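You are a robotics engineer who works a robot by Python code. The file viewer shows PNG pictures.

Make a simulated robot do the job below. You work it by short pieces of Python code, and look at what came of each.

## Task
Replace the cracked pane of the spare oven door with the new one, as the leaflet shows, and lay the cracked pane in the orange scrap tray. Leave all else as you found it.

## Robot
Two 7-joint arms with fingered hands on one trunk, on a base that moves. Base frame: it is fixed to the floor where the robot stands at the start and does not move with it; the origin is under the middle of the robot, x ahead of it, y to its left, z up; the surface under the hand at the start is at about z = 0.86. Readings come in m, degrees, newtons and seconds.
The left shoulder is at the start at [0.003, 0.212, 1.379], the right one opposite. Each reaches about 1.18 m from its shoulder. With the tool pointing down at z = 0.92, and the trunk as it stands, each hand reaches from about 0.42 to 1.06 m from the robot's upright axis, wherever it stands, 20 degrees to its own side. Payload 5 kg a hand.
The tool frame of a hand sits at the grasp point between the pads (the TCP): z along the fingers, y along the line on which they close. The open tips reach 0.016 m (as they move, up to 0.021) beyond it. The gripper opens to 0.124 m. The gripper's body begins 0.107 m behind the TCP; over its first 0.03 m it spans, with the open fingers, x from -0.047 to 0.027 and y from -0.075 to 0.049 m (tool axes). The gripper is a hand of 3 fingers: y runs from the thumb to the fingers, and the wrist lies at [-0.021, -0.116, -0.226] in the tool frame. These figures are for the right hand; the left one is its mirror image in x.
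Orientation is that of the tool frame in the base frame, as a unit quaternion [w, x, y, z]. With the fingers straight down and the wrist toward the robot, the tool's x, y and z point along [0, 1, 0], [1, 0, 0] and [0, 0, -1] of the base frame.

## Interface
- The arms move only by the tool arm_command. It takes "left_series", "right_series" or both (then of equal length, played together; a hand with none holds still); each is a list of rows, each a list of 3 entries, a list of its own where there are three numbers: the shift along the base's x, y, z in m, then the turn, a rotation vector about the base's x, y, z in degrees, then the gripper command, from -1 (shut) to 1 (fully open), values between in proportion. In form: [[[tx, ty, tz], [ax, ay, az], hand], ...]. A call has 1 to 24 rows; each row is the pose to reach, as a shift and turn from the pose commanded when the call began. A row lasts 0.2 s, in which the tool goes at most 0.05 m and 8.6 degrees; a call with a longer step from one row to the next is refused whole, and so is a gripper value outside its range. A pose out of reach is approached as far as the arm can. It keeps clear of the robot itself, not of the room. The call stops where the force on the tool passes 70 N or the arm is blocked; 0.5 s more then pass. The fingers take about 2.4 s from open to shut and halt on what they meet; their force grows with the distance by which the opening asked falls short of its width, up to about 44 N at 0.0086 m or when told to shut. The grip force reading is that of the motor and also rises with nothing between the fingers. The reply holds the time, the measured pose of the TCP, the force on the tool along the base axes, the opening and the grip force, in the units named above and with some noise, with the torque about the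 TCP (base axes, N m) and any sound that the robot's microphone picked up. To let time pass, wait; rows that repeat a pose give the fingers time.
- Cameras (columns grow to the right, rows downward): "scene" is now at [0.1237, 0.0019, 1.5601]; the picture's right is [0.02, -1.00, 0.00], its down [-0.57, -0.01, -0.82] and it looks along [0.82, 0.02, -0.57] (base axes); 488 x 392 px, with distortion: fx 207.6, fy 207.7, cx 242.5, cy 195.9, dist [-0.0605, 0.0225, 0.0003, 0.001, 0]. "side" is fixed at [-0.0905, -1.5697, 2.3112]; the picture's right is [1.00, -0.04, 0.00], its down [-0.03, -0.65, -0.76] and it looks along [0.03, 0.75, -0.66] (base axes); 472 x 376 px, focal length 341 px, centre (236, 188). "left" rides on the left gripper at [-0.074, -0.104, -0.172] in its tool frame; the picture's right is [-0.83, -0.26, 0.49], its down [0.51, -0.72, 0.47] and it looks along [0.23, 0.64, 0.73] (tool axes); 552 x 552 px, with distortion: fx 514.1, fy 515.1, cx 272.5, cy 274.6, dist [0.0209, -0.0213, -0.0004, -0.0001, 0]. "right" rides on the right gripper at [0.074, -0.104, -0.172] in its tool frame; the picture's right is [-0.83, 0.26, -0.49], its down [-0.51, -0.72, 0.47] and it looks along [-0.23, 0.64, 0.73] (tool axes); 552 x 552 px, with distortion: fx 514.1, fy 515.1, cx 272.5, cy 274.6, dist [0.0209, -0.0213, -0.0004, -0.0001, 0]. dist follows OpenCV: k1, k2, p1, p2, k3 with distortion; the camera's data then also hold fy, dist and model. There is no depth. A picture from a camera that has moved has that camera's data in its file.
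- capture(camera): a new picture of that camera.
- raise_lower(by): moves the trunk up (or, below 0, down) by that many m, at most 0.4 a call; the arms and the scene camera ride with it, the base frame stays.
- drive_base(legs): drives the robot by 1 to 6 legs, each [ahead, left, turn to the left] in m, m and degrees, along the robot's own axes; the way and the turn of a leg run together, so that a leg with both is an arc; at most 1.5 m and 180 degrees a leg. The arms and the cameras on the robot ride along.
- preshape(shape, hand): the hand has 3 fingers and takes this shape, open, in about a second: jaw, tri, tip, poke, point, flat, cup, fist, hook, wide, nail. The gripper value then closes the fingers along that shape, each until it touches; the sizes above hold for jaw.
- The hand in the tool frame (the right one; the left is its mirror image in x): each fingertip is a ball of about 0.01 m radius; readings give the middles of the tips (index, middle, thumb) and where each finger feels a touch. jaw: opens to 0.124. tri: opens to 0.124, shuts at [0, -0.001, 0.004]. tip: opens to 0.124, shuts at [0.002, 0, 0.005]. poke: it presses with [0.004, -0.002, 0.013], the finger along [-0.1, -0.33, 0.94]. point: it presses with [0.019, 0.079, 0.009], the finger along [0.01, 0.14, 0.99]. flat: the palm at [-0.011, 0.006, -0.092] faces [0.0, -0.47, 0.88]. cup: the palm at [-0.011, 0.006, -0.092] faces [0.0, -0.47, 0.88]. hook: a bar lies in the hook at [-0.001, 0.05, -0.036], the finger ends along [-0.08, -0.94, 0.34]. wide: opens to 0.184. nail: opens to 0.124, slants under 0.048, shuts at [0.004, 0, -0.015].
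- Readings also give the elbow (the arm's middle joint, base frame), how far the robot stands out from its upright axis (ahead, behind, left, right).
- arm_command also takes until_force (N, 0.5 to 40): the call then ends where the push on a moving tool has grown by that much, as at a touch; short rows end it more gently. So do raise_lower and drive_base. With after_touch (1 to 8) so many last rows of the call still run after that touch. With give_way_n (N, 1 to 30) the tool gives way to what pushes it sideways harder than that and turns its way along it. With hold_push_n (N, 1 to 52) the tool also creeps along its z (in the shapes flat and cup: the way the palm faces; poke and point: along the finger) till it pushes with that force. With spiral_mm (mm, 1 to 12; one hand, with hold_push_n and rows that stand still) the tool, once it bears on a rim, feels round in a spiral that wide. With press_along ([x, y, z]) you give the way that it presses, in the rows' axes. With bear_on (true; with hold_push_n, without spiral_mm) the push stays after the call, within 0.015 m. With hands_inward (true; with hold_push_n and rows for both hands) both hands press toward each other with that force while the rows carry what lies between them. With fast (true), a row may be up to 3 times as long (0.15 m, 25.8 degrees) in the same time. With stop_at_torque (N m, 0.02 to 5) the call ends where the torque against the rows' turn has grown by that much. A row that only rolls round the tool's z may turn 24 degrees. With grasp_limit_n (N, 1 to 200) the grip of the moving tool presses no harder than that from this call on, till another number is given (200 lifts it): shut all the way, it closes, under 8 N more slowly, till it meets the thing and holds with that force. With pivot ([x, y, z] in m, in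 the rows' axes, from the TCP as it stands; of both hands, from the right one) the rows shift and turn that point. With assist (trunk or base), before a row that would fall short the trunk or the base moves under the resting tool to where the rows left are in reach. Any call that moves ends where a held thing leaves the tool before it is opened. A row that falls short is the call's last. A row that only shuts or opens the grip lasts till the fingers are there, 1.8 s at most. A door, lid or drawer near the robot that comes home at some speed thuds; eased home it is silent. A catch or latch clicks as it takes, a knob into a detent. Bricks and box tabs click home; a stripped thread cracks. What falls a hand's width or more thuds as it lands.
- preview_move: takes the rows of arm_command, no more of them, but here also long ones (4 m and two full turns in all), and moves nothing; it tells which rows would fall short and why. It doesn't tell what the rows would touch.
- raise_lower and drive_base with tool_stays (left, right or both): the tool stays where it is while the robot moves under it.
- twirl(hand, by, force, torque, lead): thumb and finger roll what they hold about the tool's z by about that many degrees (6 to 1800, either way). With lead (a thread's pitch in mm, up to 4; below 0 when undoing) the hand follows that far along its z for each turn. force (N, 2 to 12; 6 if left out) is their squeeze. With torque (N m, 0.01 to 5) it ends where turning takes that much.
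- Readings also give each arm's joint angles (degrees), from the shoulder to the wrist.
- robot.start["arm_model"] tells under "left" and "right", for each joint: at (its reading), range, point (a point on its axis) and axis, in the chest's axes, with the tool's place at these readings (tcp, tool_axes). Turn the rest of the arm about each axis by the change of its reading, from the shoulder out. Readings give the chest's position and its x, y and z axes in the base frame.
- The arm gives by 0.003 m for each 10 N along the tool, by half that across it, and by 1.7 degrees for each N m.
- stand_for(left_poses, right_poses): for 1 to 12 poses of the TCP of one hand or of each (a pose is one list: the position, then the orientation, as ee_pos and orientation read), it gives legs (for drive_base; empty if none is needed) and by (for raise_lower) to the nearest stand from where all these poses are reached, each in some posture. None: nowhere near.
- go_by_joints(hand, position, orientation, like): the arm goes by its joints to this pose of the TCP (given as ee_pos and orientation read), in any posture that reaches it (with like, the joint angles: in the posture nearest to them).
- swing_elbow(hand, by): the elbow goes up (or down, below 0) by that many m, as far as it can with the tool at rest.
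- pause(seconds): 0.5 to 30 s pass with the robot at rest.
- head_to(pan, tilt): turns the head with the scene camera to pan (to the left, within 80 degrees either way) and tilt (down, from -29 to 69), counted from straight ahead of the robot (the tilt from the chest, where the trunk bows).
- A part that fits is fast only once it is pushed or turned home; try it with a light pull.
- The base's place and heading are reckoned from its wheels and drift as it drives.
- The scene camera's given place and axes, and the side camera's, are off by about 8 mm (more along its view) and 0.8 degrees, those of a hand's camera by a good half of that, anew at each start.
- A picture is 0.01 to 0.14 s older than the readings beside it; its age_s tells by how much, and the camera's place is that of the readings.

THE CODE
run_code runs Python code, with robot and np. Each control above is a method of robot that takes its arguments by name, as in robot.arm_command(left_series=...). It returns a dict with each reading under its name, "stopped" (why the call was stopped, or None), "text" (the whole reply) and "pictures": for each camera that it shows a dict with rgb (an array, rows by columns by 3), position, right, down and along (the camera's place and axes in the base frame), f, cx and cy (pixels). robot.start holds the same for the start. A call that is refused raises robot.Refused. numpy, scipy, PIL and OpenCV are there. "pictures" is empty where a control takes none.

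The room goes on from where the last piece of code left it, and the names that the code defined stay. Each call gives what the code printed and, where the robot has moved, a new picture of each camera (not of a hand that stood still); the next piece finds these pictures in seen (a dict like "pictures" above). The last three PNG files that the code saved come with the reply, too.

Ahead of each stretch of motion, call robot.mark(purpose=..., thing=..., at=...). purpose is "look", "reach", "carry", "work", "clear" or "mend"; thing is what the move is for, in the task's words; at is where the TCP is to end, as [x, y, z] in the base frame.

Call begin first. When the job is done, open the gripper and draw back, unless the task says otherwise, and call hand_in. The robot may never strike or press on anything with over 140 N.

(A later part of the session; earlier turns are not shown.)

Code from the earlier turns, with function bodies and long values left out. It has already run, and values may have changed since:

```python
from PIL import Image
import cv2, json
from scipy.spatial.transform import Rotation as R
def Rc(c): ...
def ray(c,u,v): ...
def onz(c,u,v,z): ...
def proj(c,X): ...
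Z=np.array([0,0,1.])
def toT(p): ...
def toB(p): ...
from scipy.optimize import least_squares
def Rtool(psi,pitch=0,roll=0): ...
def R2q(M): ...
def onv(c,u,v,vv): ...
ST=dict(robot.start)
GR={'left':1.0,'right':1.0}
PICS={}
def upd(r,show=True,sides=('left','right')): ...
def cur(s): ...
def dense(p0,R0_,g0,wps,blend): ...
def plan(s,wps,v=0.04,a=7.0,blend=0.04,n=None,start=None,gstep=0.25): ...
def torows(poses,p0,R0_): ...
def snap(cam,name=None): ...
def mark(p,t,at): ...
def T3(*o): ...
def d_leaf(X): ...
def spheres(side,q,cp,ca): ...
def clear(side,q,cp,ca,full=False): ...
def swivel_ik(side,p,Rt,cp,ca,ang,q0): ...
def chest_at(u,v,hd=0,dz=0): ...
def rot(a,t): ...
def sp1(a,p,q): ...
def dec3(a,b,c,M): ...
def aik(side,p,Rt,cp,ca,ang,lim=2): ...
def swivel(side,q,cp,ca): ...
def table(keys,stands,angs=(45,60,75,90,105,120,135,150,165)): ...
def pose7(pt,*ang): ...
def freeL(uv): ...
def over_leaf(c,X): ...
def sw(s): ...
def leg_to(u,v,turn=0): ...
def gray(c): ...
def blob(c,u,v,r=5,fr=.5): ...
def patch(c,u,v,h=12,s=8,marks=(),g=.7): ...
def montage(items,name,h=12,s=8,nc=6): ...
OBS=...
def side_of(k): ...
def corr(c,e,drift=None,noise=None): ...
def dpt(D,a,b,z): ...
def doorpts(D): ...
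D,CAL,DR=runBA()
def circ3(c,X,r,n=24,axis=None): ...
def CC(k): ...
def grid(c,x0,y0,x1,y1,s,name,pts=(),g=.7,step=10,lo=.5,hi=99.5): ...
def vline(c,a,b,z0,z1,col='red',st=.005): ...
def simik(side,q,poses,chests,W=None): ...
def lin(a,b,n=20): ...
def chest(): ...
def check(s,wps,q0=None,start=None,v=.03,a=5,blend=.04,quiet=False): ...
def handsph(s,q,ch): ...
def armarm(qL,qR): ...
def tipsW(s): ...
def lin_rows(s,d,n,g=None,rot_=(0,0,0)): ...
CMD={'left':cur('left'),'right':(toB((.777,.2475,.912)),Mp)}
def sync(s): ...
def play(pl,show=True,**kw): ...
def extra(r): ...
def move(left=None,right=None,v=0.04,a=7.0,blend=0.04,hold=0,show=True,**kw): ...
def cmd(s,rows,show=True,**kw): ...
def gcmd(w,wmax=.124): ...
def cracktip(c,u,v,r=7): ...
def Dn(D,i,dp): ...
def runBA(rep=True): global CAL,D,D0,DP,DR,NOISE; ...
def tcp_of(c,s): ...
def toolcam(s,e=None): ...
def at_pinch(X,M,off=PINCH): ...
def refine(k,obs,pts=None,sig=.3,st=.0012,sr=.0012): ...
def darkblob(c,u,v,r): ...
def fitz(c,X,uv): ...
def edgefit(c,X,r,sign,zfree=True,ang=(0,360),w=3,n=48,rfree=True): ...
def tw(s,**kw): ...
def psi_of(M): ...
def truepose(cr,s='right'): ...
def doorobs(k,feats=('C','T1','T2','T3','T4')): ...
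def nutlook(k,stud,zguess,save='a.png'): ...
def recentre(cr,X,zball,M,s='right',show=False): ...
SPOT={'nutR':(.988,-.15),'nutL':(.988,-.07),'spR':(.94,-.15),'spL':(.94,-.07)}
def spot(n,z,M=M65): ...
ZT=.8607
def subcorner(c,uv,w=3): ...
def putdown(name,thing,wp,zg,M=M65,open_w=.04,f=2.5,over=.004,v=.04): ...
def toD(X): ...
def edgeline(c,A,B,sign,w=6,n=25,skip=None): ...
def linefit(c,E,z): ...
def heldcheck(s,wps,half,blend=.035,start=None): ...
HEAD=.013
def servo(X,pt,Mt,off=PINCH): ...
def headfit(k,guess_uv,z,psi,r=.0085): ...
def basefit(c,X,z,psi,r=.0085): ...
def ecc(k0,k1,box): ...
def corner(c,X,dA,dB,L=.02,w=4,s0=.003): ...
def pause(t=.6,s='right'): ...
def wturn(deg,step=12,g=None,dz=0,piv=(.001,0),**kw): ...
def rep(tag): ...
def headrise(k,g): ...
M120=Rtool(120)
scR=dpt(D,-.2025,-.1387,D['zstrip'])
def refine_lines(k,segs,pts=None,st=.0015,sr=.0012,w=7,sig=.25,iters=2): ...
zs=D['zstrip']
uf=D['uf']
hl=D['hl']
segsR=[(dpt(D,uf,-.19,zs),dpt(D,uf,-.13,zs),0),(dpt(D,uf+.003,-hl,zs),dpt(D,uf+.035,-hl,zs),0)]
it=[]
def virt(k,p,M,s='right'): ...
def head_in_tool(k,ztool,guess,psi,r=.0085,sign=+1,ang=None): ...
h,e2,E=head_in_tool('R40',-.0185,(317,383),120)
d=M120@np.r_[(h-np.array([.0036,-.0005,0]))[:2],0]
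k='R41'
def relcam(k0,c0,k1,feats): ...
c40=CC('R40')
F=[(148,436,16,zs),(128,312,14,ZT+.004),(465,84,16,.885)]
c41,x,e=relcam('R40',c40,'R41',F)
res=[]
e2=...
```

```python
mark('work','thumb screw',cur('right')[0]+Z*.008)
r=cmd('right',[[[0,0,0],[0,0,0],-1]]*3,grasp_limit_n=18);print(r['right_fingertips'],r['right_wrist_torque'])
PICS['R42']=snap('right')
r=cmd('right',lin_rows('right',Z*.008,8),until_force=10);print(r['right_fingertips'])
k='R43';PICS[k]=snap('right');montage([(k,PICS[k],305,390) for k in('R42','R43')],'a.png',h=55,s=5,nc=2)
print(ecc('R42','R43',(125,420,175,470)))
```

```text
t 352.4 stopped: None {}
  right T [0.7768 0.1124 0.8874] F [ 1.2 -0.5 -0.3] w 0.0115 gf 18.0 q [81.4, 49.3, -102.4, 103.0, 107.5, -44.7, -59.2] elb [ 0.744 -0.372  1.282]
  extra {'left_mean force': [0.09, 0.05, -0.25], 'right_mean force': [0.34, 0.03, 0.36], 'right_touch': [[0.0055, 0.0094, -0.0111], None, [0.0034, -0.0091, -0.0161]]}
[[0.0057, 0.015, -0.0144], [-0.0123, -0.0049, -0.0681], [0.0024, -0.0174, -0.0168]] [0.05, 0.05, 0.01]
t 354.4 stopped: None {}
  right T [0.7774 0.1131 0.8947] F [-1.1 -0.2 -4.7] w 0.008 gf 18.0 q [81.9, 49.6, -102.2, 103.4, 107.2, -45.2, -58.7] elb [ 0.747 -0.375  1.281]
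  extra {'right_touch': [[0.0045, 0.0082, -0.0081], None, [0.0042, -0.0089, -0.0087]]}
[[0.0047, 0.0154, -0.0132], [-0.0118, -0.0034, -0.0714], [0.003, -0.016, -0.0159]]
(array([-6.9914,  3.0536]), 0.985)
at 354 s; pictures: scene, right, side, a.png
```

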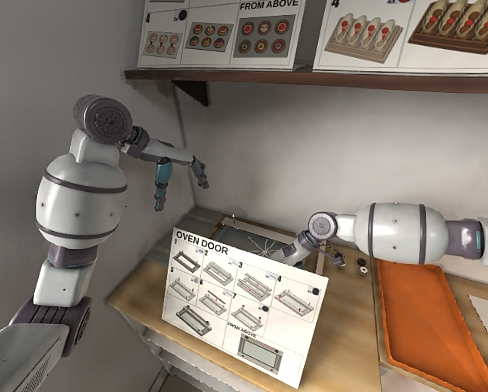

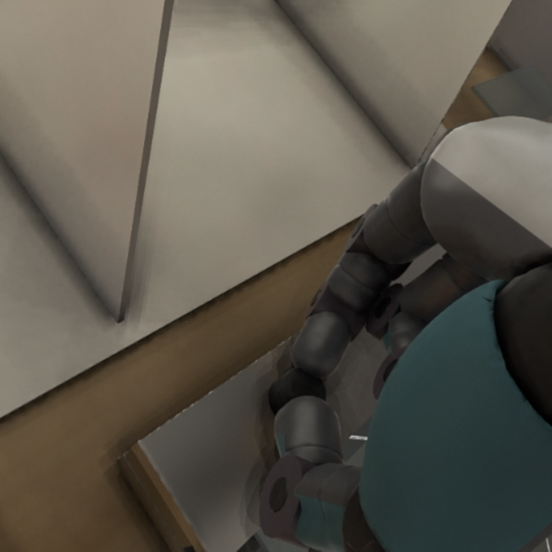

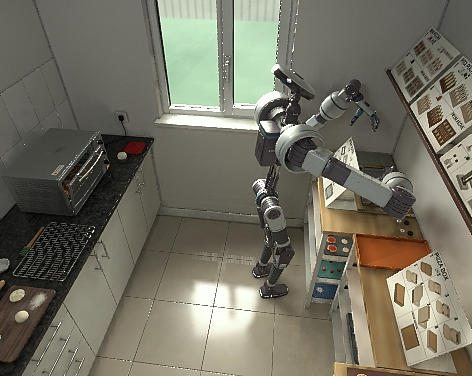

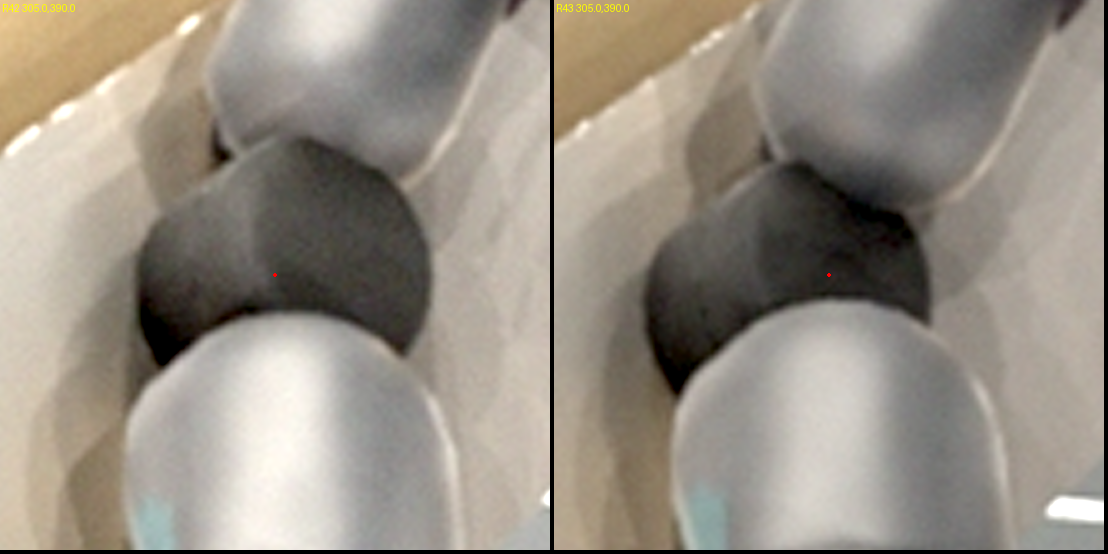

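```python
def rectify(k,a0,a1,b0,b1,s):
    c=CC(k);A,B=np.meshgrid(np.linspace(a0,a1,int((a1-a0)*.428*s)),np.linspace(b0,b1,int((b1-b0)*.31*s)))
    TL=np.array([.682,.428,1.137]);X=toB(TL+A[...,None]*np.array([0,-.428,0])+B[...,None]*np.array([-.15,0,-.272]))
    uv=proj(c,X.reshape(-1,3)).reshape(*A.shape,2).astype(np.float32);return cv2.remap(c['rgb'],uv[...,0],uv[...,1],cv2.INTER_LANCZOS4)
a=np.vstack([rectify('L3',.47,1.02,.07,.42,5000),rectify('L3',.47,1.02,.37,.70,5000)]).astype(float)
Image.fromarray((np.clip(a/np.percentile(a,98),0,1)**.7*255).astype(np.uint8)).save('a.png')
montage([('L3',PICS['L3'],446,55),('L2',PICS['L2'],485,125),('L3 nut',PICS['L3'],424,219),('L3 scr',PICS['L3'],468,125),('L3 scr',PICS['L3'],416,156),('L2 scr',PICS['L2'],504,193)],'b.png',h=17,s=11,nc=3)
```

```text
at 354 s; pictures: a.png, b.png
```

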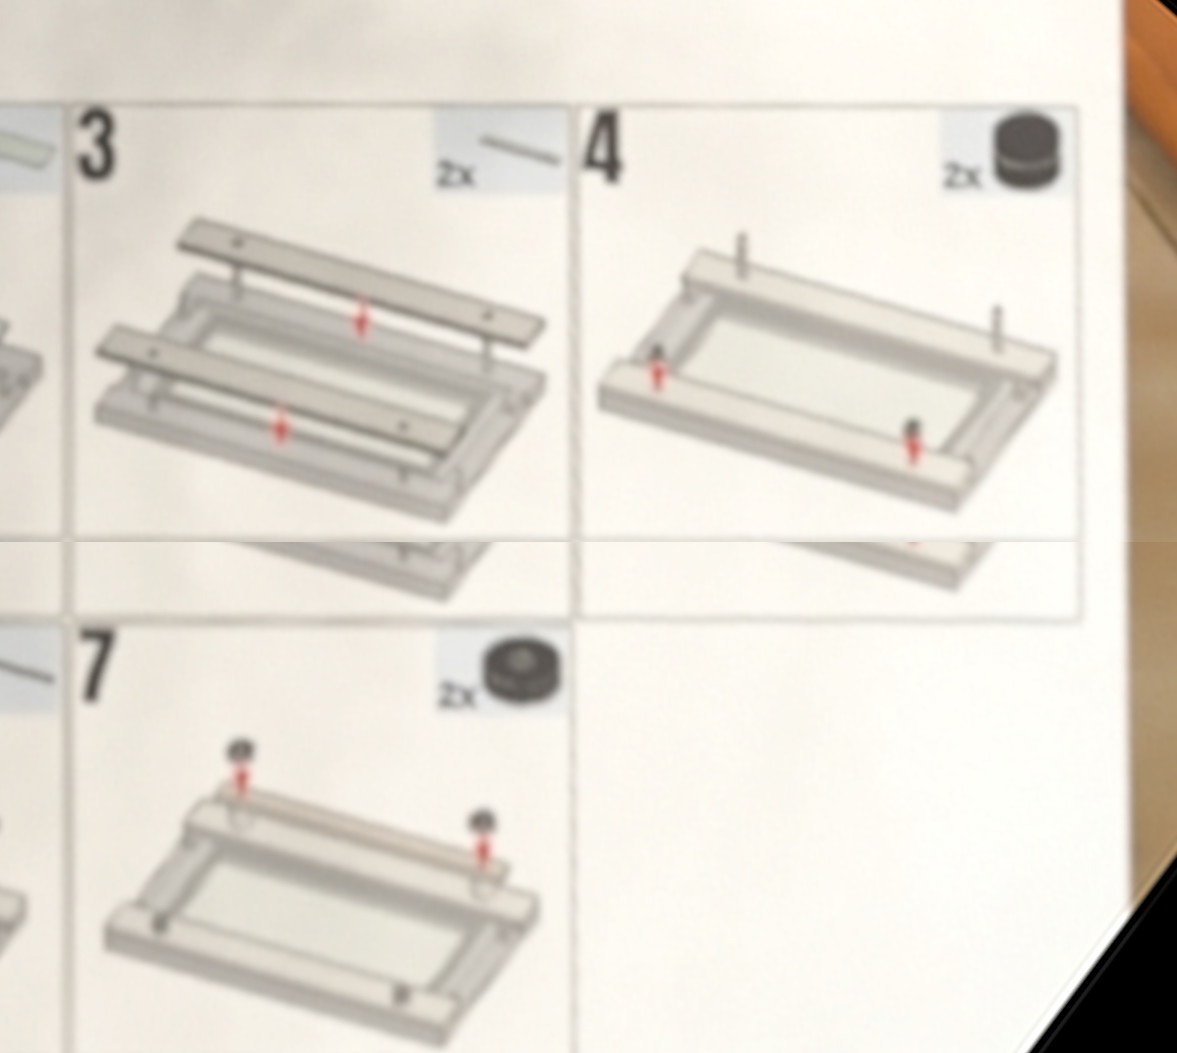

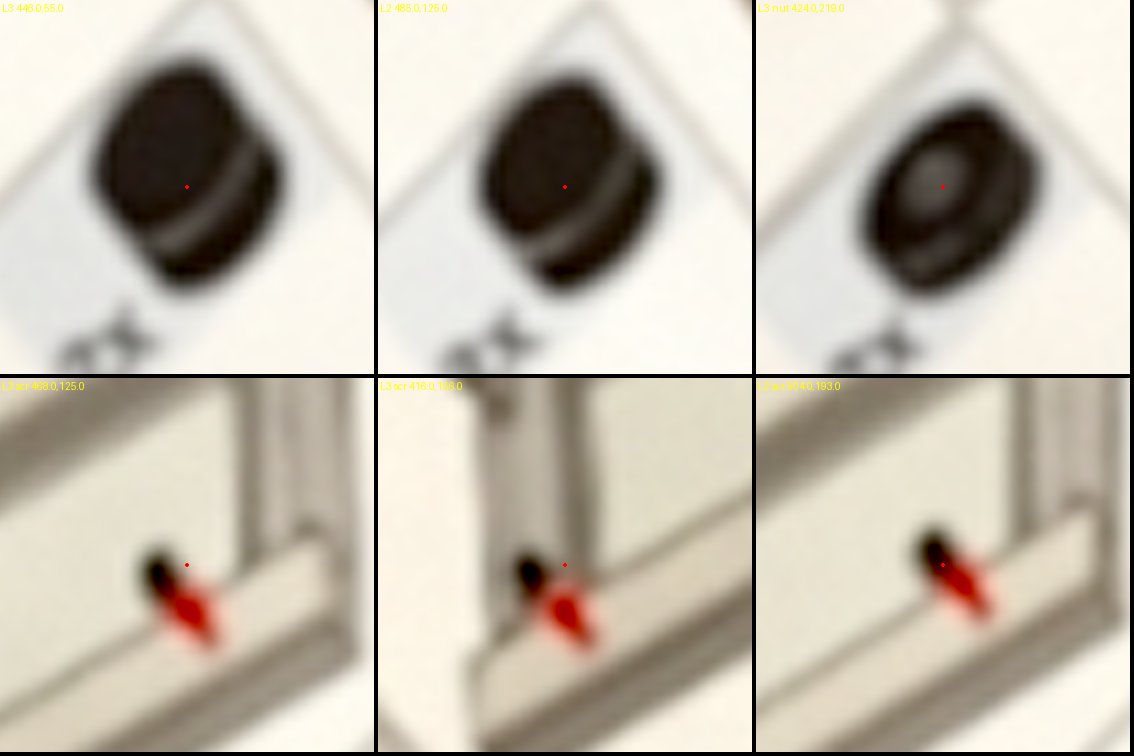

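```python
MN=Rtool(120,-4.5)
mark('mend','cap',scR-Z*.005)
cmd('right',[[[0,0,0],[0,0,0],gcmd(.027)]]*2,show=False)
k='R44';PICS[k]=snap('right');print(toT(cur('right')[0]),toT(CMD['right'][0]))
h,e2,E=head_in_tool(k,-.0105,(305,391),120);print(h,e2)
pv=CMD['right'][0]+CMD['right'][1]@np.array([h[0],h[1],-.0158])
g=pv-MN@np.array([.004,-.001,-.0158])-Z*.002
move(right=[(g,MN)],show=False)
r=cmd('right',lin_rows('right',-Z*.012,8),until_force=7);print(r['right_fingertips'])
k='R45';PICS[k]=snap('right');c=CC(k);grid(c,240,300,380,460,6,'a.png',[(*x,'yellow') for t in tipsW('right') for x in circ3(c,t,.0095)]+[tuple(x) for x in E])
```

```text
[0.777  0.1131 0.8947] [0.7766 0.1113 0.896 ]
[ 0.0035  0.0002 -0.0105] 0.07040190792763618
t 359.3 stopped: stopped in row 8 (right hand): the force on the tool changed by as much as was asked; the commanded pose now lies on the row's line, as far along as the tool got {}
  right T [0.7762 0.1138 0.8882] F [-1.  -0.7  3.8] w 0.0269 gf 0.0 q [78.4, 50.6, -99.3, 102.4, 111.1, -43.9, -63.9] elb [ 0.741 -0.382  1.267]
  extra {'right_touch': [None, None, [0.0025, -0.0249, -0.0064]]}
[[0.0034, 0.0236, -0.014], [-0.0116, -0.0054, -0.057], [0.0032, -0.0239, -0.016]]
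at 359 s; pictures: scene, right, side, a.png
```

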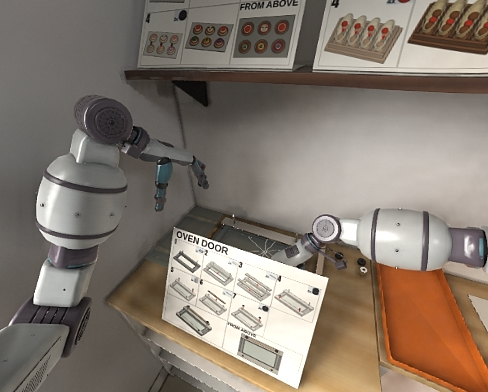

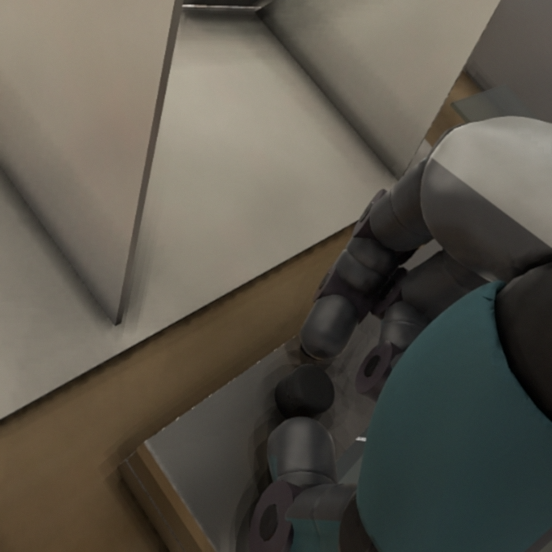

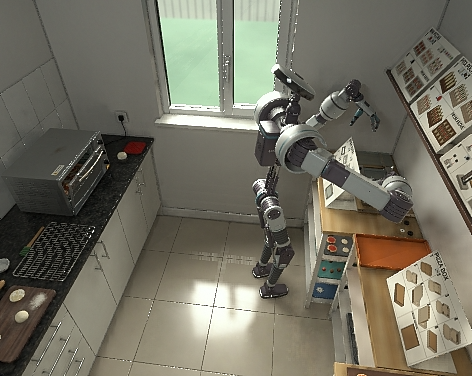

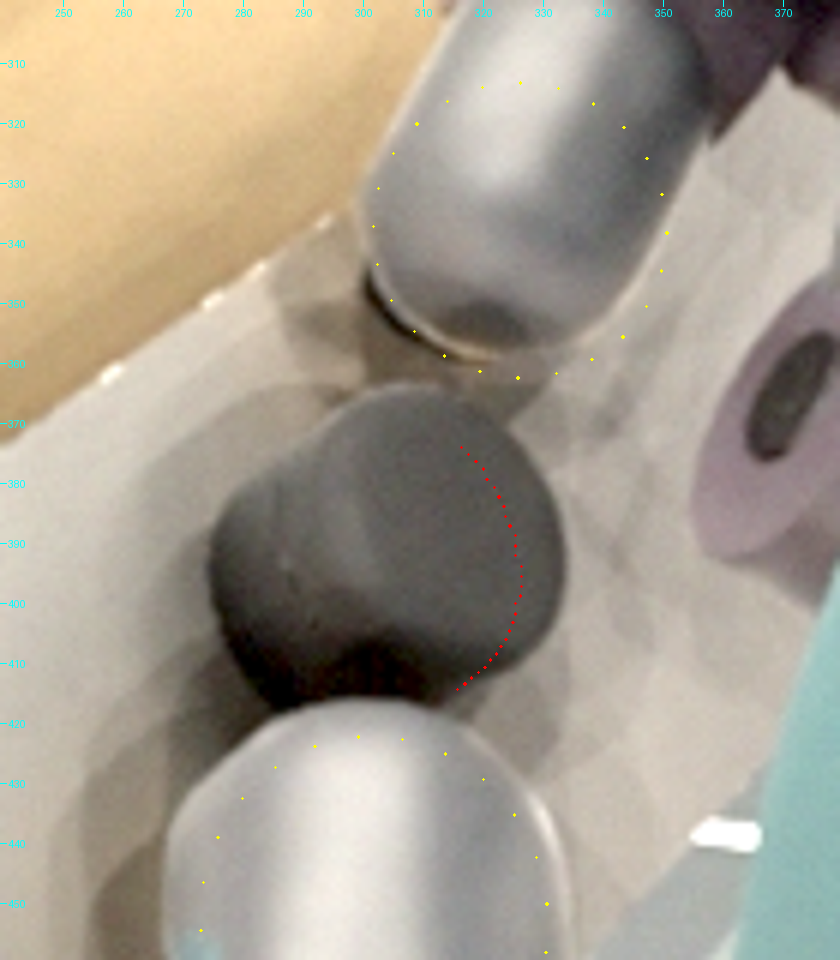

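```python
mark('work','cap',cur('right')[0]+Z*.016)
r=cmd('right',[[[0,0,0],[0,0,0],-1]]*3,grasp_limit_n=16,hold_push_n=4,show=False);rep('shut')
r=cmd('right',[[[0,0,0],[0,0,0],-1]]*6,hold_push_n=10);print(r['right_fingertips'])
r=cmd('right',[[Z*z,[0,0,0],-1] for z in(.007,.014,.019)]);print(r['right_fingertips'])
k='R46';PICS[k]=snap('right');c=CC(k);grid(c,220,300,380,480,6,'a.png')
```

```text
shut psi 120 [0.7754 0.1157 0.8871] F [-0.1 -0.3  3.1] Tz -0.02 w 0.011  []
t 363.0 stopped: None {}
  right T [0.7754 0.1158 0.8866] F [ 0.2 -2.  10.6] w 0.0117 gf 15.7 q [78.1, 50.4, -99.1, 102.1, 111.1, -43.9, -64.0] elb [ 0.739 -0.382  1.265]
  extra {'left_mean force': [0.24, -0.08, -0.25], 'right_mean force': [0.03, -1.1, 9.41], 'right_touch': [[0.0058, 0.0073, -0.0132], None, [0.0041, -0.0126, -0.0126]]}
[[0.0064, 0.0134, -0.0142], [-0.0116, -0.0028, -0.0717], [0.0034, -0.019, -0.0183]]
t 363.9 stopped: None {}
  right T [0.7764 0.1141 0.8995] F [-1.1  2.  -5.6] w 0.0065 gf 15.9 q [78.7, 51.1, -98.5, 103.0, 111.0, -44.7, -63.3] elb [ 0.739 -0.385  1.267]
  extra {'right_touch': [[0.0048, 0.0073, -0.0049], None, [0.0043, -0.0103, -0.0062]]}
[[0.0057, 0.0131, -0.0133], [-0.0116, -0.0028, -0.0717], [0.0022, -0.0178, -0.0162]]
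at 364 s; pictures: scene, right, side, a.png
```

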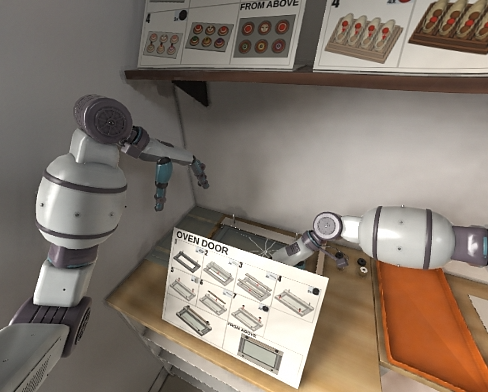

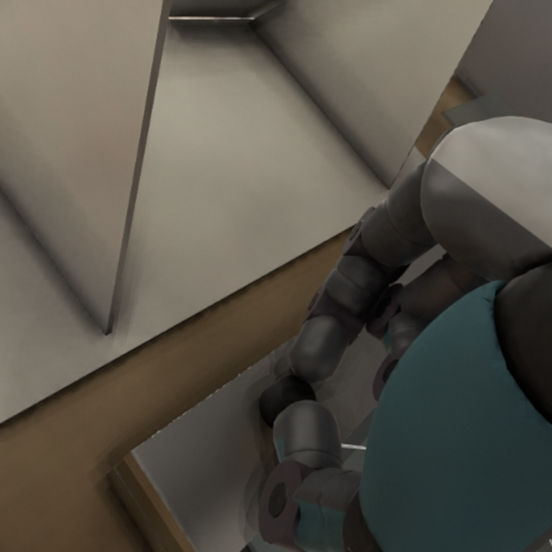

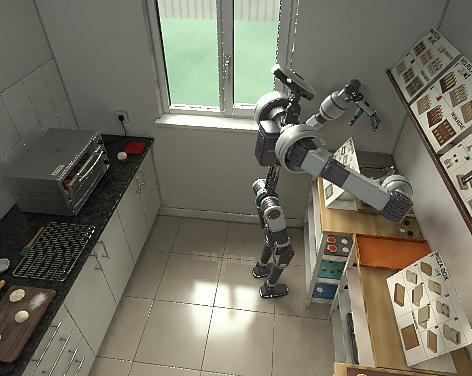

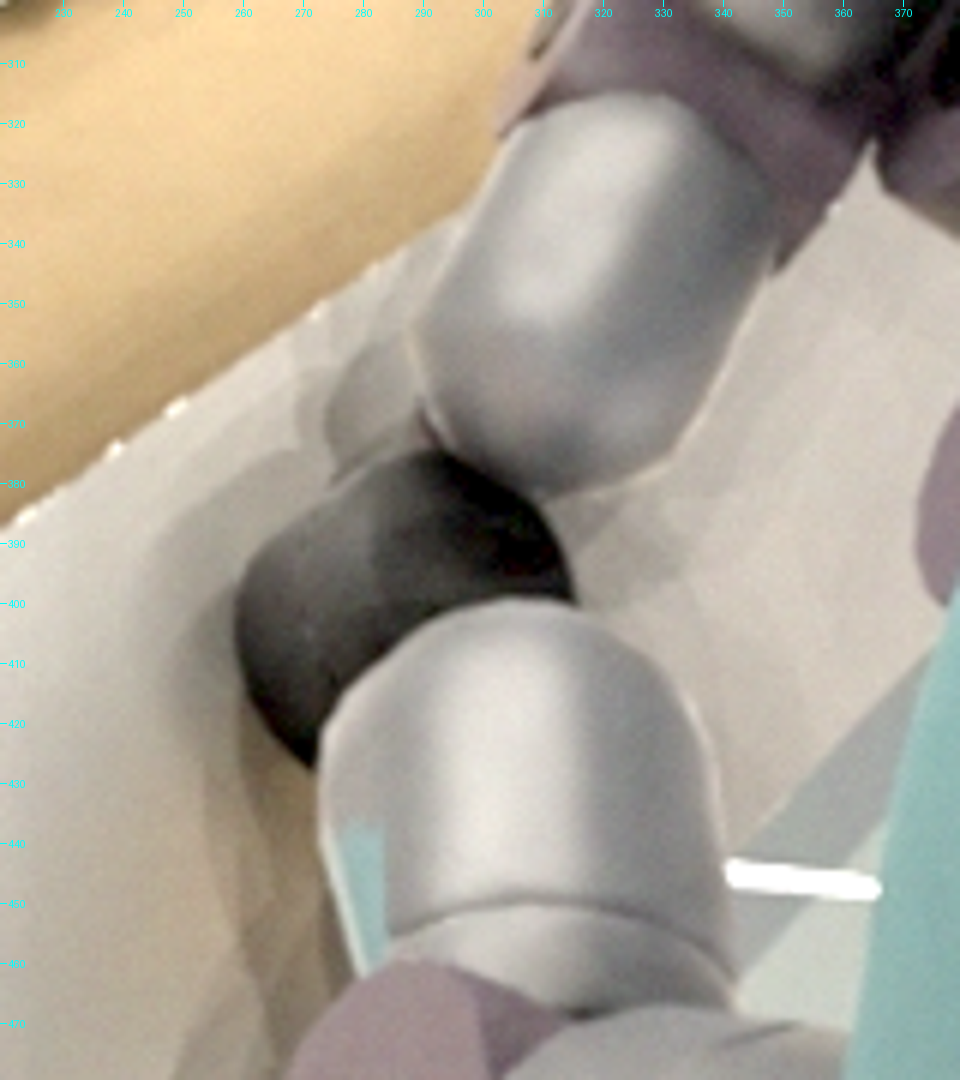

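```python
l=snap('left');print('door',cracktip(l,412.5,348.5),OBS['L9']['T1'],cracktip(l,492.5,167),OBS['L9']['T4'])
mark('mend','cap',scR-Z*.005)
cmd('right',[[[0,0,0],[0,0,0],gcmd(.026)]]*2,show=False);rep('open')
MN=Rtool(120,-3.0);pv=CMD['right'][0]+CMD['right'][1]@np.array([.004,-.001,-.0158])
move(right=[(pv-MN@np.array([.004,-.001,-.0158])-Z*.011,MN)],show=False)
r=cmd('right',lin_rows('right',-Z*.012,8),until_force=6);print(r['right_fingertips'])
k='R47';PICS[k]=snap('right');montage([(k,PICS[k],305,390) for k in('R45','R47')],'a.png',h=55,s=5,nc=2)
```

```text
door (411.020811657274, 349.1867335929782) (412.4050996109314, 348.7891848120203) (493.19820793499247, 167.2722018911148) (492.74725431031413, 167.10919911227504)
open psi 119 [0.7763 0.1143 0.8994] F [0.4 0.1 0.5] Tz 0.03 w 0.0266  []
t 368.6 stopped: stopped in row 5 (right hand): the force on the tool changed by as much as was asked; the commanded pose now lies on the row's line, as far along as the tool got {}
  right T [0.7773 0.1165 0.888 ] F [ 0.2 -0.4  1. ] w 0.027 gf 0.0 q [78.0, 50.1, -98.5, 102.1, 110.1, -45.2, -63.5] elb [ 0.739 -0.379  1.265]
  extra {'right_touch': [None, None, [0.0026, -0.0253, -0.0062]]}
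[[0.0047, 0.0231, -0.015], [-0.012, -0.0036, -0.0575], [0.003, -0.0235, -0.0162]]
at 369 s; pictures: scene, right, side, a.png
```

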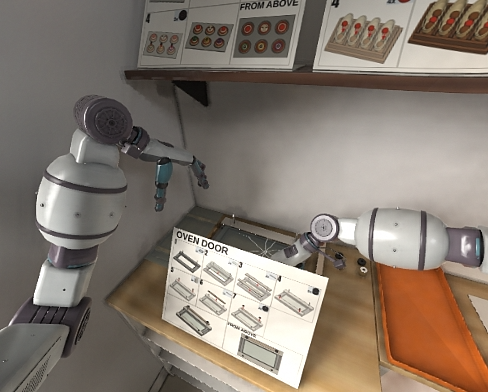

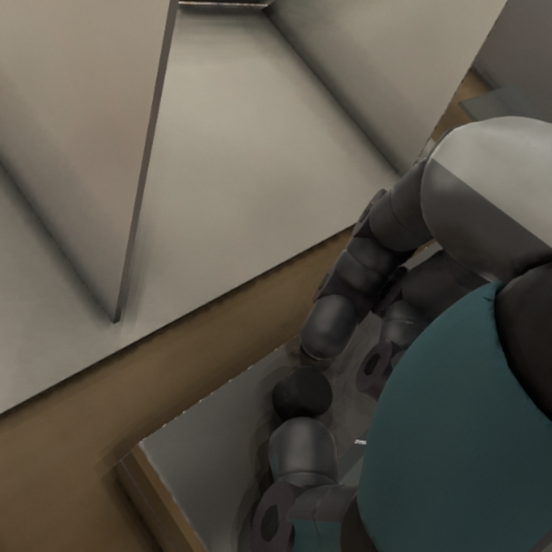

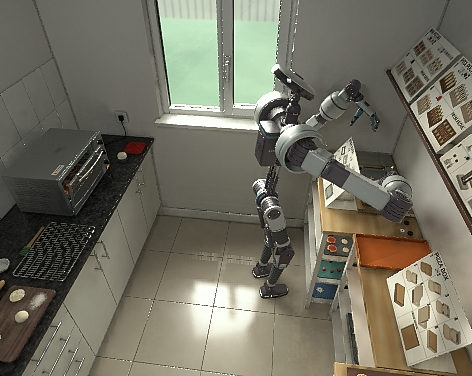

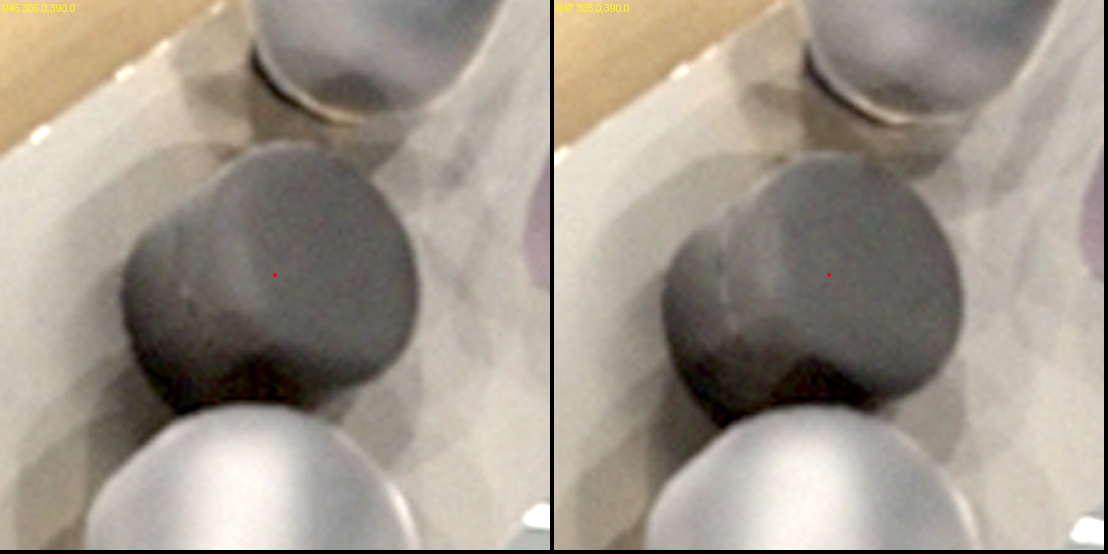

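```python
mark('work','cap',cur('right')[0]+Z*.016)
d=MN@np.array([0,-.0012,0]);d[2]=0
r=cmd('right',[[d,[0,0,0],-1]]*3,grasp_limit_n=200,hold_push_n=7);print(r['right_fingertips'])
pv=MN@np.array([.004,-.001,0])
def lift_twist(dz,deg,n,**kw):
    pv=CMD['right'][1]@np.array([.004,-.001,0])
    return cmd('right',[[pv-R.from_euler('z',deg*(i+1)/n,degrees=True).apply(pv)+Z*dz*(i+1)/n,[0,0,deg*(i+1)/n],-1] for i in range(n)],**kw)
r=lift_twist(.010,12,3,until_force=32);print(r['right_fingertips'],r['right_wrist_torque'])
if not r['stopped'] and r['right_grip_width']>.004:
    r=lift_twist(.006,12,2,until_force=20);print(r['right_fingertips'],r['right_wrist_torque'])
k='R48';PICS[k]=snap('right');c=CC(k);grid(c,220,300,380,480,6,'a.png')
l=snap('left');print('door',cracktip(l,412.5,348.5),cracktip(l,492.5,167))
```

```text
t 369.7 stopped: None {}
  right T [0.7775 0.1148 0.8875] F [1.4 0.3 0.4] w 0.0129 gf 43.7 q [77.9, 50.2, -98.4, 102.0, 110.2, -45.2, -63.8] elb [ 0.739 -0.382  1.264]
  extra {'left_mean force': [-0.04, -0.01, 0.1], 'right_mean force': [0.47, 0.27, 0.93], 'right_touch': [[0.0063, 0.007, -0.0124], None, [0.0044, -0.012, -0.0142]]}
[[0.0061, 0.0128, -0.0154], [-0.0112, -0.0034, -0.0591], [0.003, -0.0196, -0.0172]]
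t 370.8 stopped: None {'heard': 'pop'}
  right T [0.7765 0.1171 0.8975] F [-0.3  0.7  0.1] w 0.0074 gf 44.0 q [77.6, 48.0, -96.0, 99.1, 114.4, -54.3, -75.1] elb [ 0.742 -0.362  1.261]
  extra {'right_touch': [[0.0062, 0.0082, -0.0096], None, [0.005, -0.0096, -0.0117]], 'heard': 'pop'}
[[0.0046, 0.0136, -0.0146], [-0.012, -0.0026, -0.0703], [0.0028, -0.0165, -0.016]] [0.02, -0.04, 0.0]
t 371.7 stopped: None {}
  right T [0.7762 0.1167 0.9022] F [-0.2  0.3 -0.2] w 0.0074 gf 44.5 q [78.6, 45.1, -95.7, 95.9, 116.8, -63.0, -85.0] elb [ 0.754 -0.343  1.261]
  extra {'right_touch': [[0.0055, 0.0078, -0.0102], None, [0.005, -0.0101, -0.0109]]}
[[0.0046, 0.0136, -0.0146], [-0.011, -0.0029, -0.0713], [0.0028, -0.0165, -0.016]] [0.02, 0.03, 0.0]
door (411.13998105141235, 348.45686537734645) (493.0962430533101, 166.86700879511878)
at 372 s; pictures: scene, right, side, a.png
```

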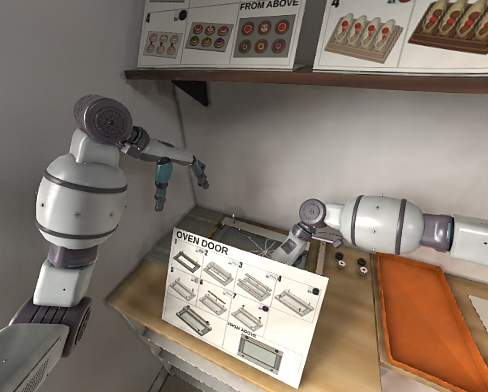

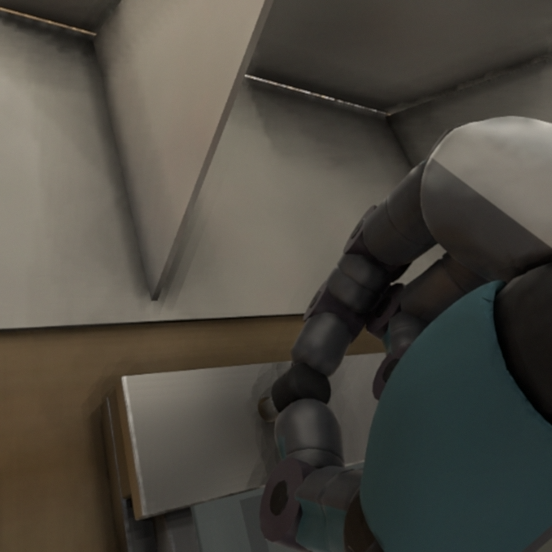

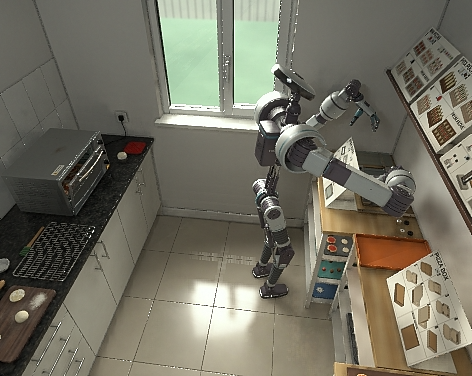

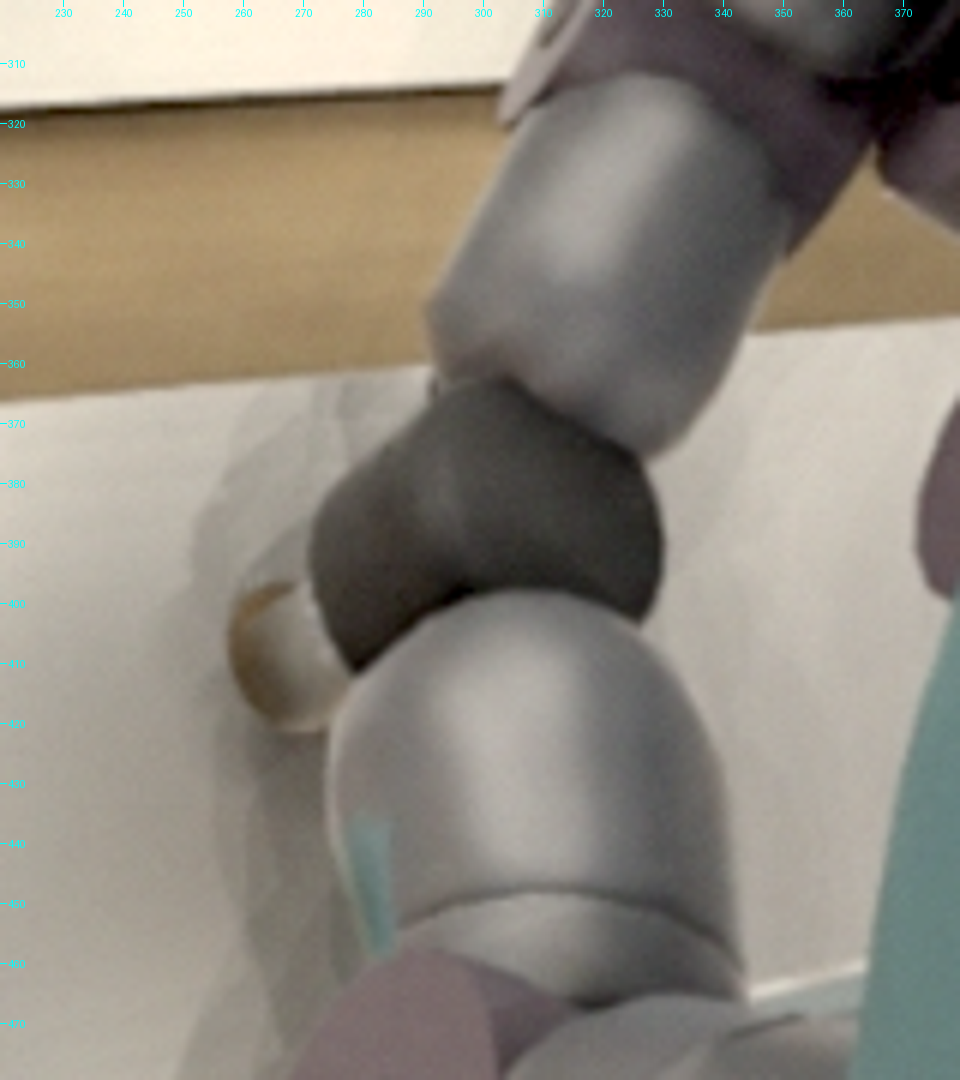

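```python
M85n=Rtool(85,-3);SPOT.update(capR=(.90,-.125),capL=(.90,-.06));CAPO=np.array([.0045,-.001,0])
sync('right');p0,Mc=CMD['right'];g=toB((*SPOT['capR'],.858))-M85n@CAPO
wp=[(p0+Z*.025+toB((.006,0,0)),Mc),(toB((.85,0.0,.94)),Rtool(105,-3)),(np.r_[g[:2],.91],M85n),(g+Z*.008,M85n)]
r=putdown('capR','cap',wp,.858,open_w=.03,f=2,over=.005)
montage([(k,PICS[k],305,390) for k in('Rput_capR','Rrel_capR')],'a.png',h=70,s=4,nc=2)
```

```text
check right {'leaf': (0.104, 'palm'), 'rear': (0.072, 'wrist'), 'left': (0.475, 'palm'), 'shelf': (0.148, 'upper')} margin [90.0, 68.0, 51.0, 41.0, 45.0, 51.0, 87.0] swivel 106 q [73.0, 72.0, -96.0, 96.0, 119.0, -34.0, -63.0]
t 374.6 stopped: None {}
  right T [ 0.9066 -0.1252  0.8686] F [ 0.1 -0.2 -1.1] w 0.0074 gf 44.5 q [71.9, 71.7, -94.8, 95.9, 119.2, -35.4, -63.8] elb [ 0.639 -0.528  1.297]
  extra {'right_touch': [[0.0061, 0.0078, -0.0106], None, [0.0059, -0.0102, -0.0109]]}
t 376.5 stopped: stopped in row 6 (right hand): the force on the tool changed by as much as was asked; the commanded pose now lies on the row's line, as far along as the tool got {}
  right T [ 0.9052 -0.1249  0.8561] F [0.2 0.4 0.5] w 0.0075 gf 44.2 q [72.1, 70.9, -96.5, 95.0, 120.4, -34.2, -65.3] elb [ 0.641 -0.523  1.296]
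  extra {'right_touch': [[0.0056, 0.0074, -0.0105], None, [0.0049, -0.0101, -0.0112]]}
at 378 s; pictures: scene, right, side, a.png
```

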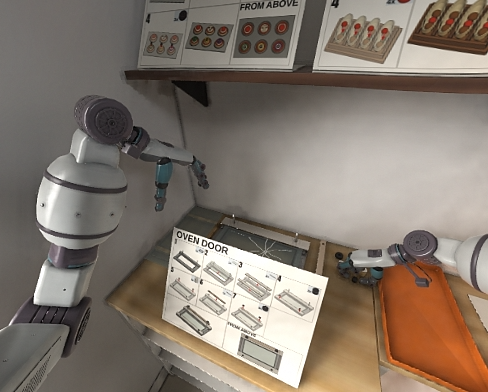

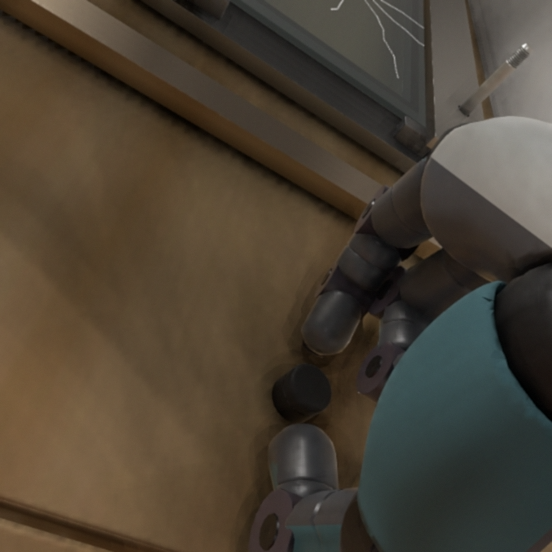

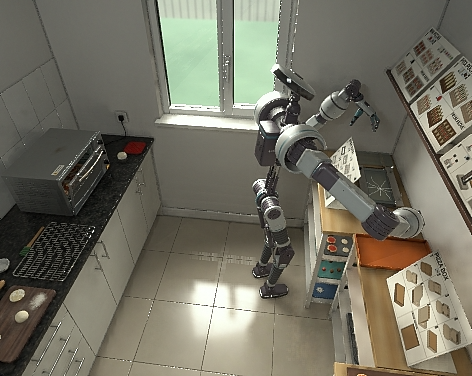

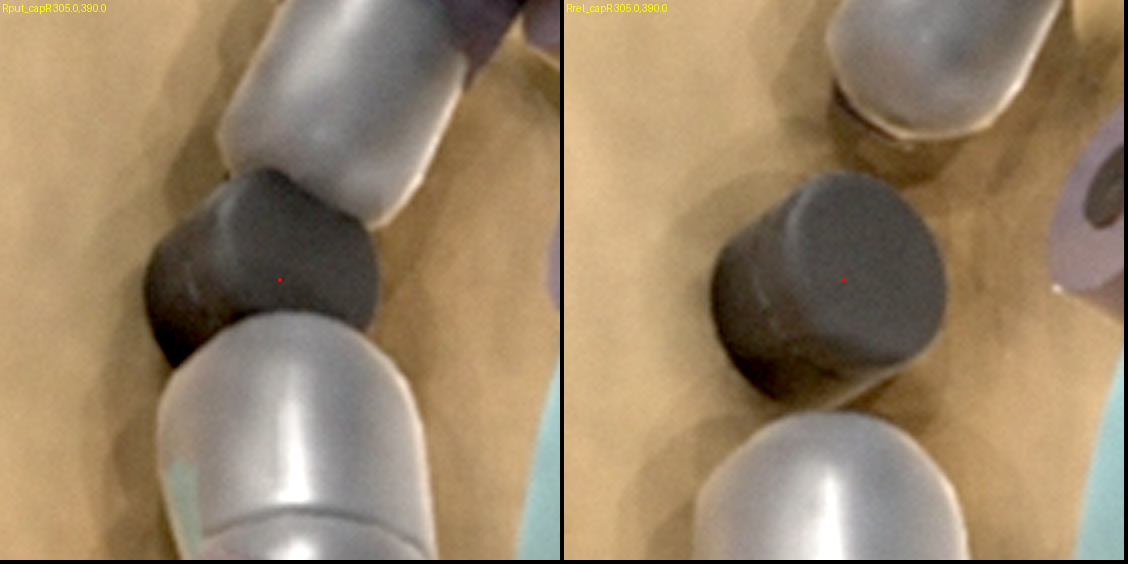

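```python
MNL=Rtool(110,-3);scL=dpt(D,-.2018,.1405,D['zstrip'])
p0,Mc=CMD['right'];g=scL-Z*.005-MNL@np.array([.004,-.001,0])
wp=[(p0+Z*.05,Mc),(toB((.86,.05,.945)),Rtool(100,-3)),(g+Z*.045+toB((.015,-.03,0)),MNL,gcmd(.028)),(g+Z*.018,MNL)]
q,e=check('right',wp);print(armarm(ST['left_joint angles'],q));q2,_=check('right',[(g,MNL),(g+Z*.02,Rtool(135,-3))],q0=q,start=e);print(armarm(ST['left_joint angles'],q2))
mark('reach','cap',g);move(right=wp,blend=.03,hold=1)
k='R49';PICS[k]=snap('right');c=CC(k);pts=[(*x,'lime') for x in proj(c,list(doorpts(D).values()))]
for z,r_ in((0,.0085),(.0128,.0085)):pts+=circ3(c,scL+Z*z,r_,axis=Z)
grid(c,0,0,552,552,2,'a.png',pts,step=20)
```

```text
check right {'leaf': (0.068, 'cam'), 'rear': (0.069, 'wrist'), 'left': (0.197, 'palm'), 'shelf': (0.129, 'upper')} margin [86.0, 44.0, 47.0, 41.0, 44.0, 74.0, 108.0] swivel 93 q [82.0, 21.0, -100.0, 82.0, 102.0, -39.0, -38.0]
(0.048, 'finger', 'wrist')
check right {'leaf': (0.067, 'fore'), 'rear': (0.088, 'wrist'), 'left': (0.197, 'palm'), 'shelf': (0.166, 'upper')} margin [89.0, 39.0, 47.0, 63.0, 49.0, 56.0, 101.0] swivel 87 q [79.0, 16.0, -93.0, 70.0, 115.0, -59.0, -71.0]
(0.036, 'finger', 'wrist')
t 382.0 stopped: None {}
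  right T [0.7817 0.3892 0.9057] F [-0.4 -1.   0.5] w 0.028 gf 0.1 q [81.8, 21.0, -98.9, 82.3, 101.0, -39.4, -37.7] elb [ 0.779 -0.141  1.254]
at 382 s; pictures: scene, right, side, a.png
```

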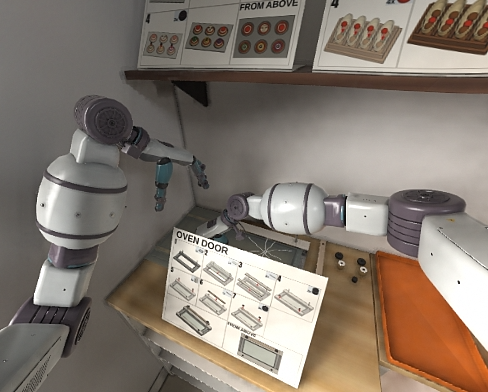

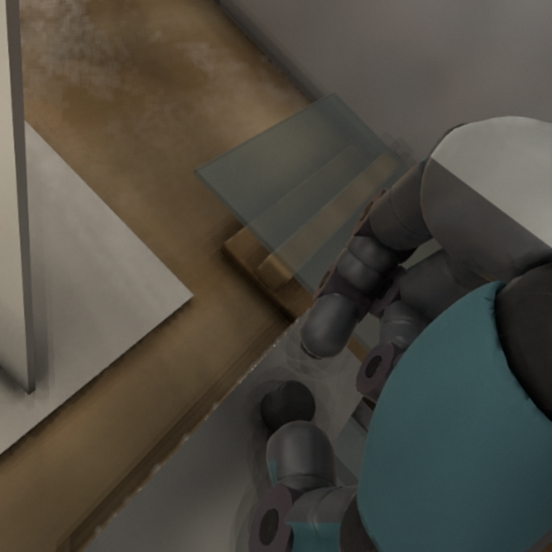

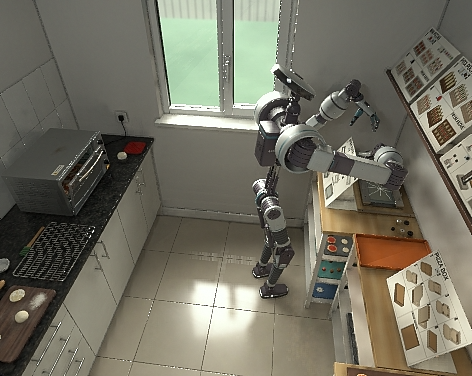

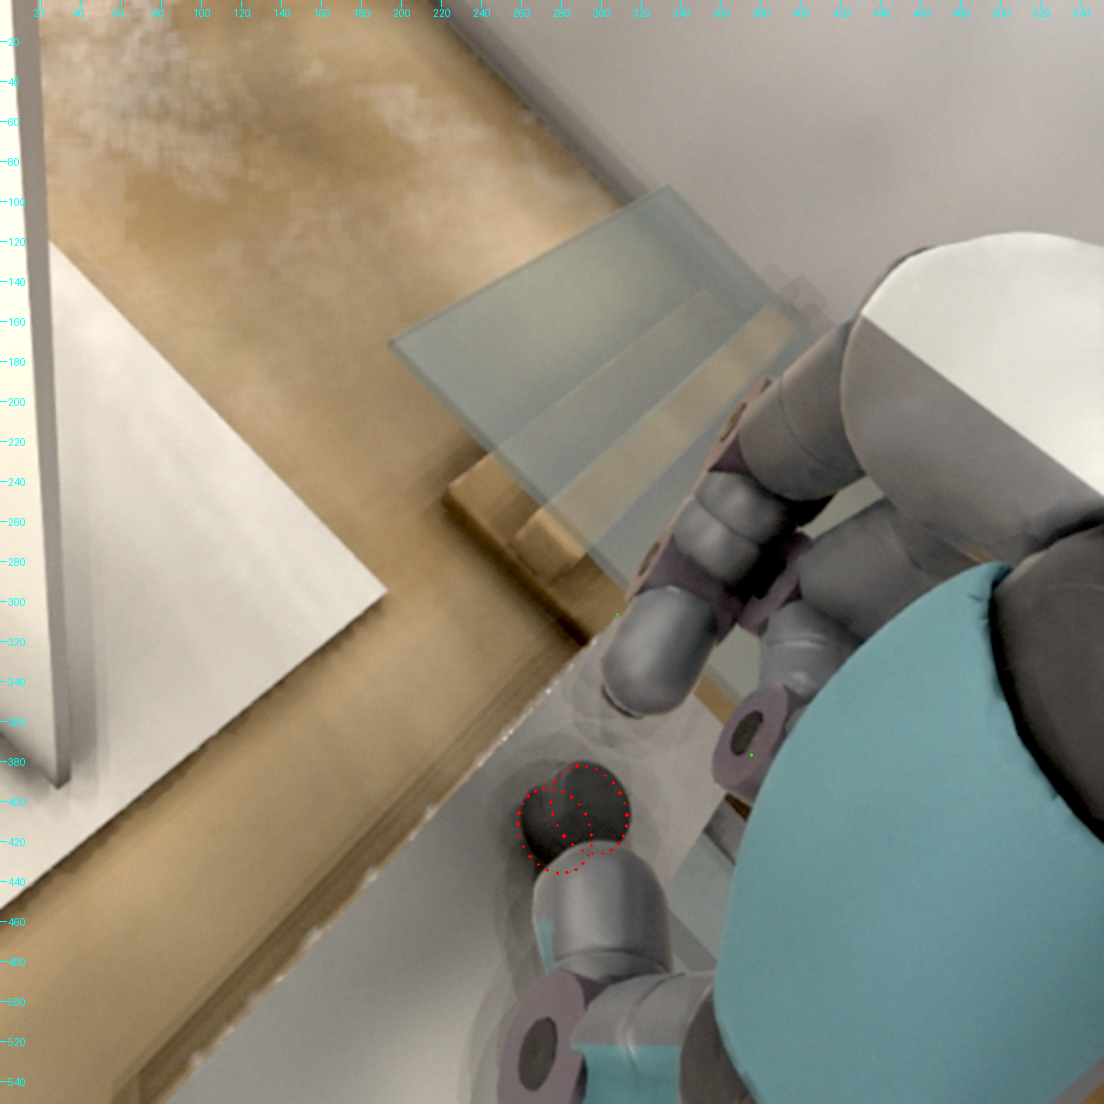

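```python
X,r_,e2,E=edgefit(c,scL+Z*.0128,.0085,+1,ang=(-15,95),w=4,rfree=False,n=30);pt,Mt=truepose(c);d=servo(X,pt,Mt,np.array([.004,-.001]));print(toT(d),e2)
rows=[[d-Z*.005,[0,0,0],GR['right']]]+[[d-Z*(.010+.002*i),[0,0,0],gcmd(.027)] for i in range(8)]
r=cmd('right',rows,until_force=6)
k='R50';PICS[k]=snap('right')
cv_=virt(k,np.zeros(3),MNL);X,r_,e2,E=edgefit(cv_,onz(cv_,315,385,.0175),.0085,+1,ang=(-15,95),w=5,rfree=False,n=30);h=MNL.T@X;print(h,e2)
cv_=virt('R45',np.zeros(3),Rtool(120,-4.5));X,r_,e2,E=edgefit(cv_,onz(cv_,313,388,.0175),.0085,+1,ang=(-5,105),w=5,rfree=False,n=30);print(Rtool(120,-4.5).T@X,e2)
montage([(k,PICS[k],305,390) for k in('R45','R50')],'a.png',h=55,s=5,nc=2)
```

```text
[0.0017 0.0015 0.    ] 0.08972288603557865
t 384.4 stopped: stopped in row 9 (right hand): the force on the tool changed by as much as was asked; the commanded pose now lies on the row's line, as far along as the tool got {}
  right T [0.7826 0.3891 0.8879] F [-0.1  0.2  0.7] w 0.0277 gf 0.0 q [80.5, 20.5, -99.2, 80.8, 101.2, -38.7, -39.3] elb [ 0.777 -0.139  1.247]
  extra {'right_touch': [None, None, [0.0027, -0.0244, -0.006]]}
[ 0.0017  0.0025 -0.0174] 0.09150294132517778
[ 0.0044 -0.0011 -0.0176] 0.07399197920673634
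at 384 s; pictures: scene, right, side, a.png
```

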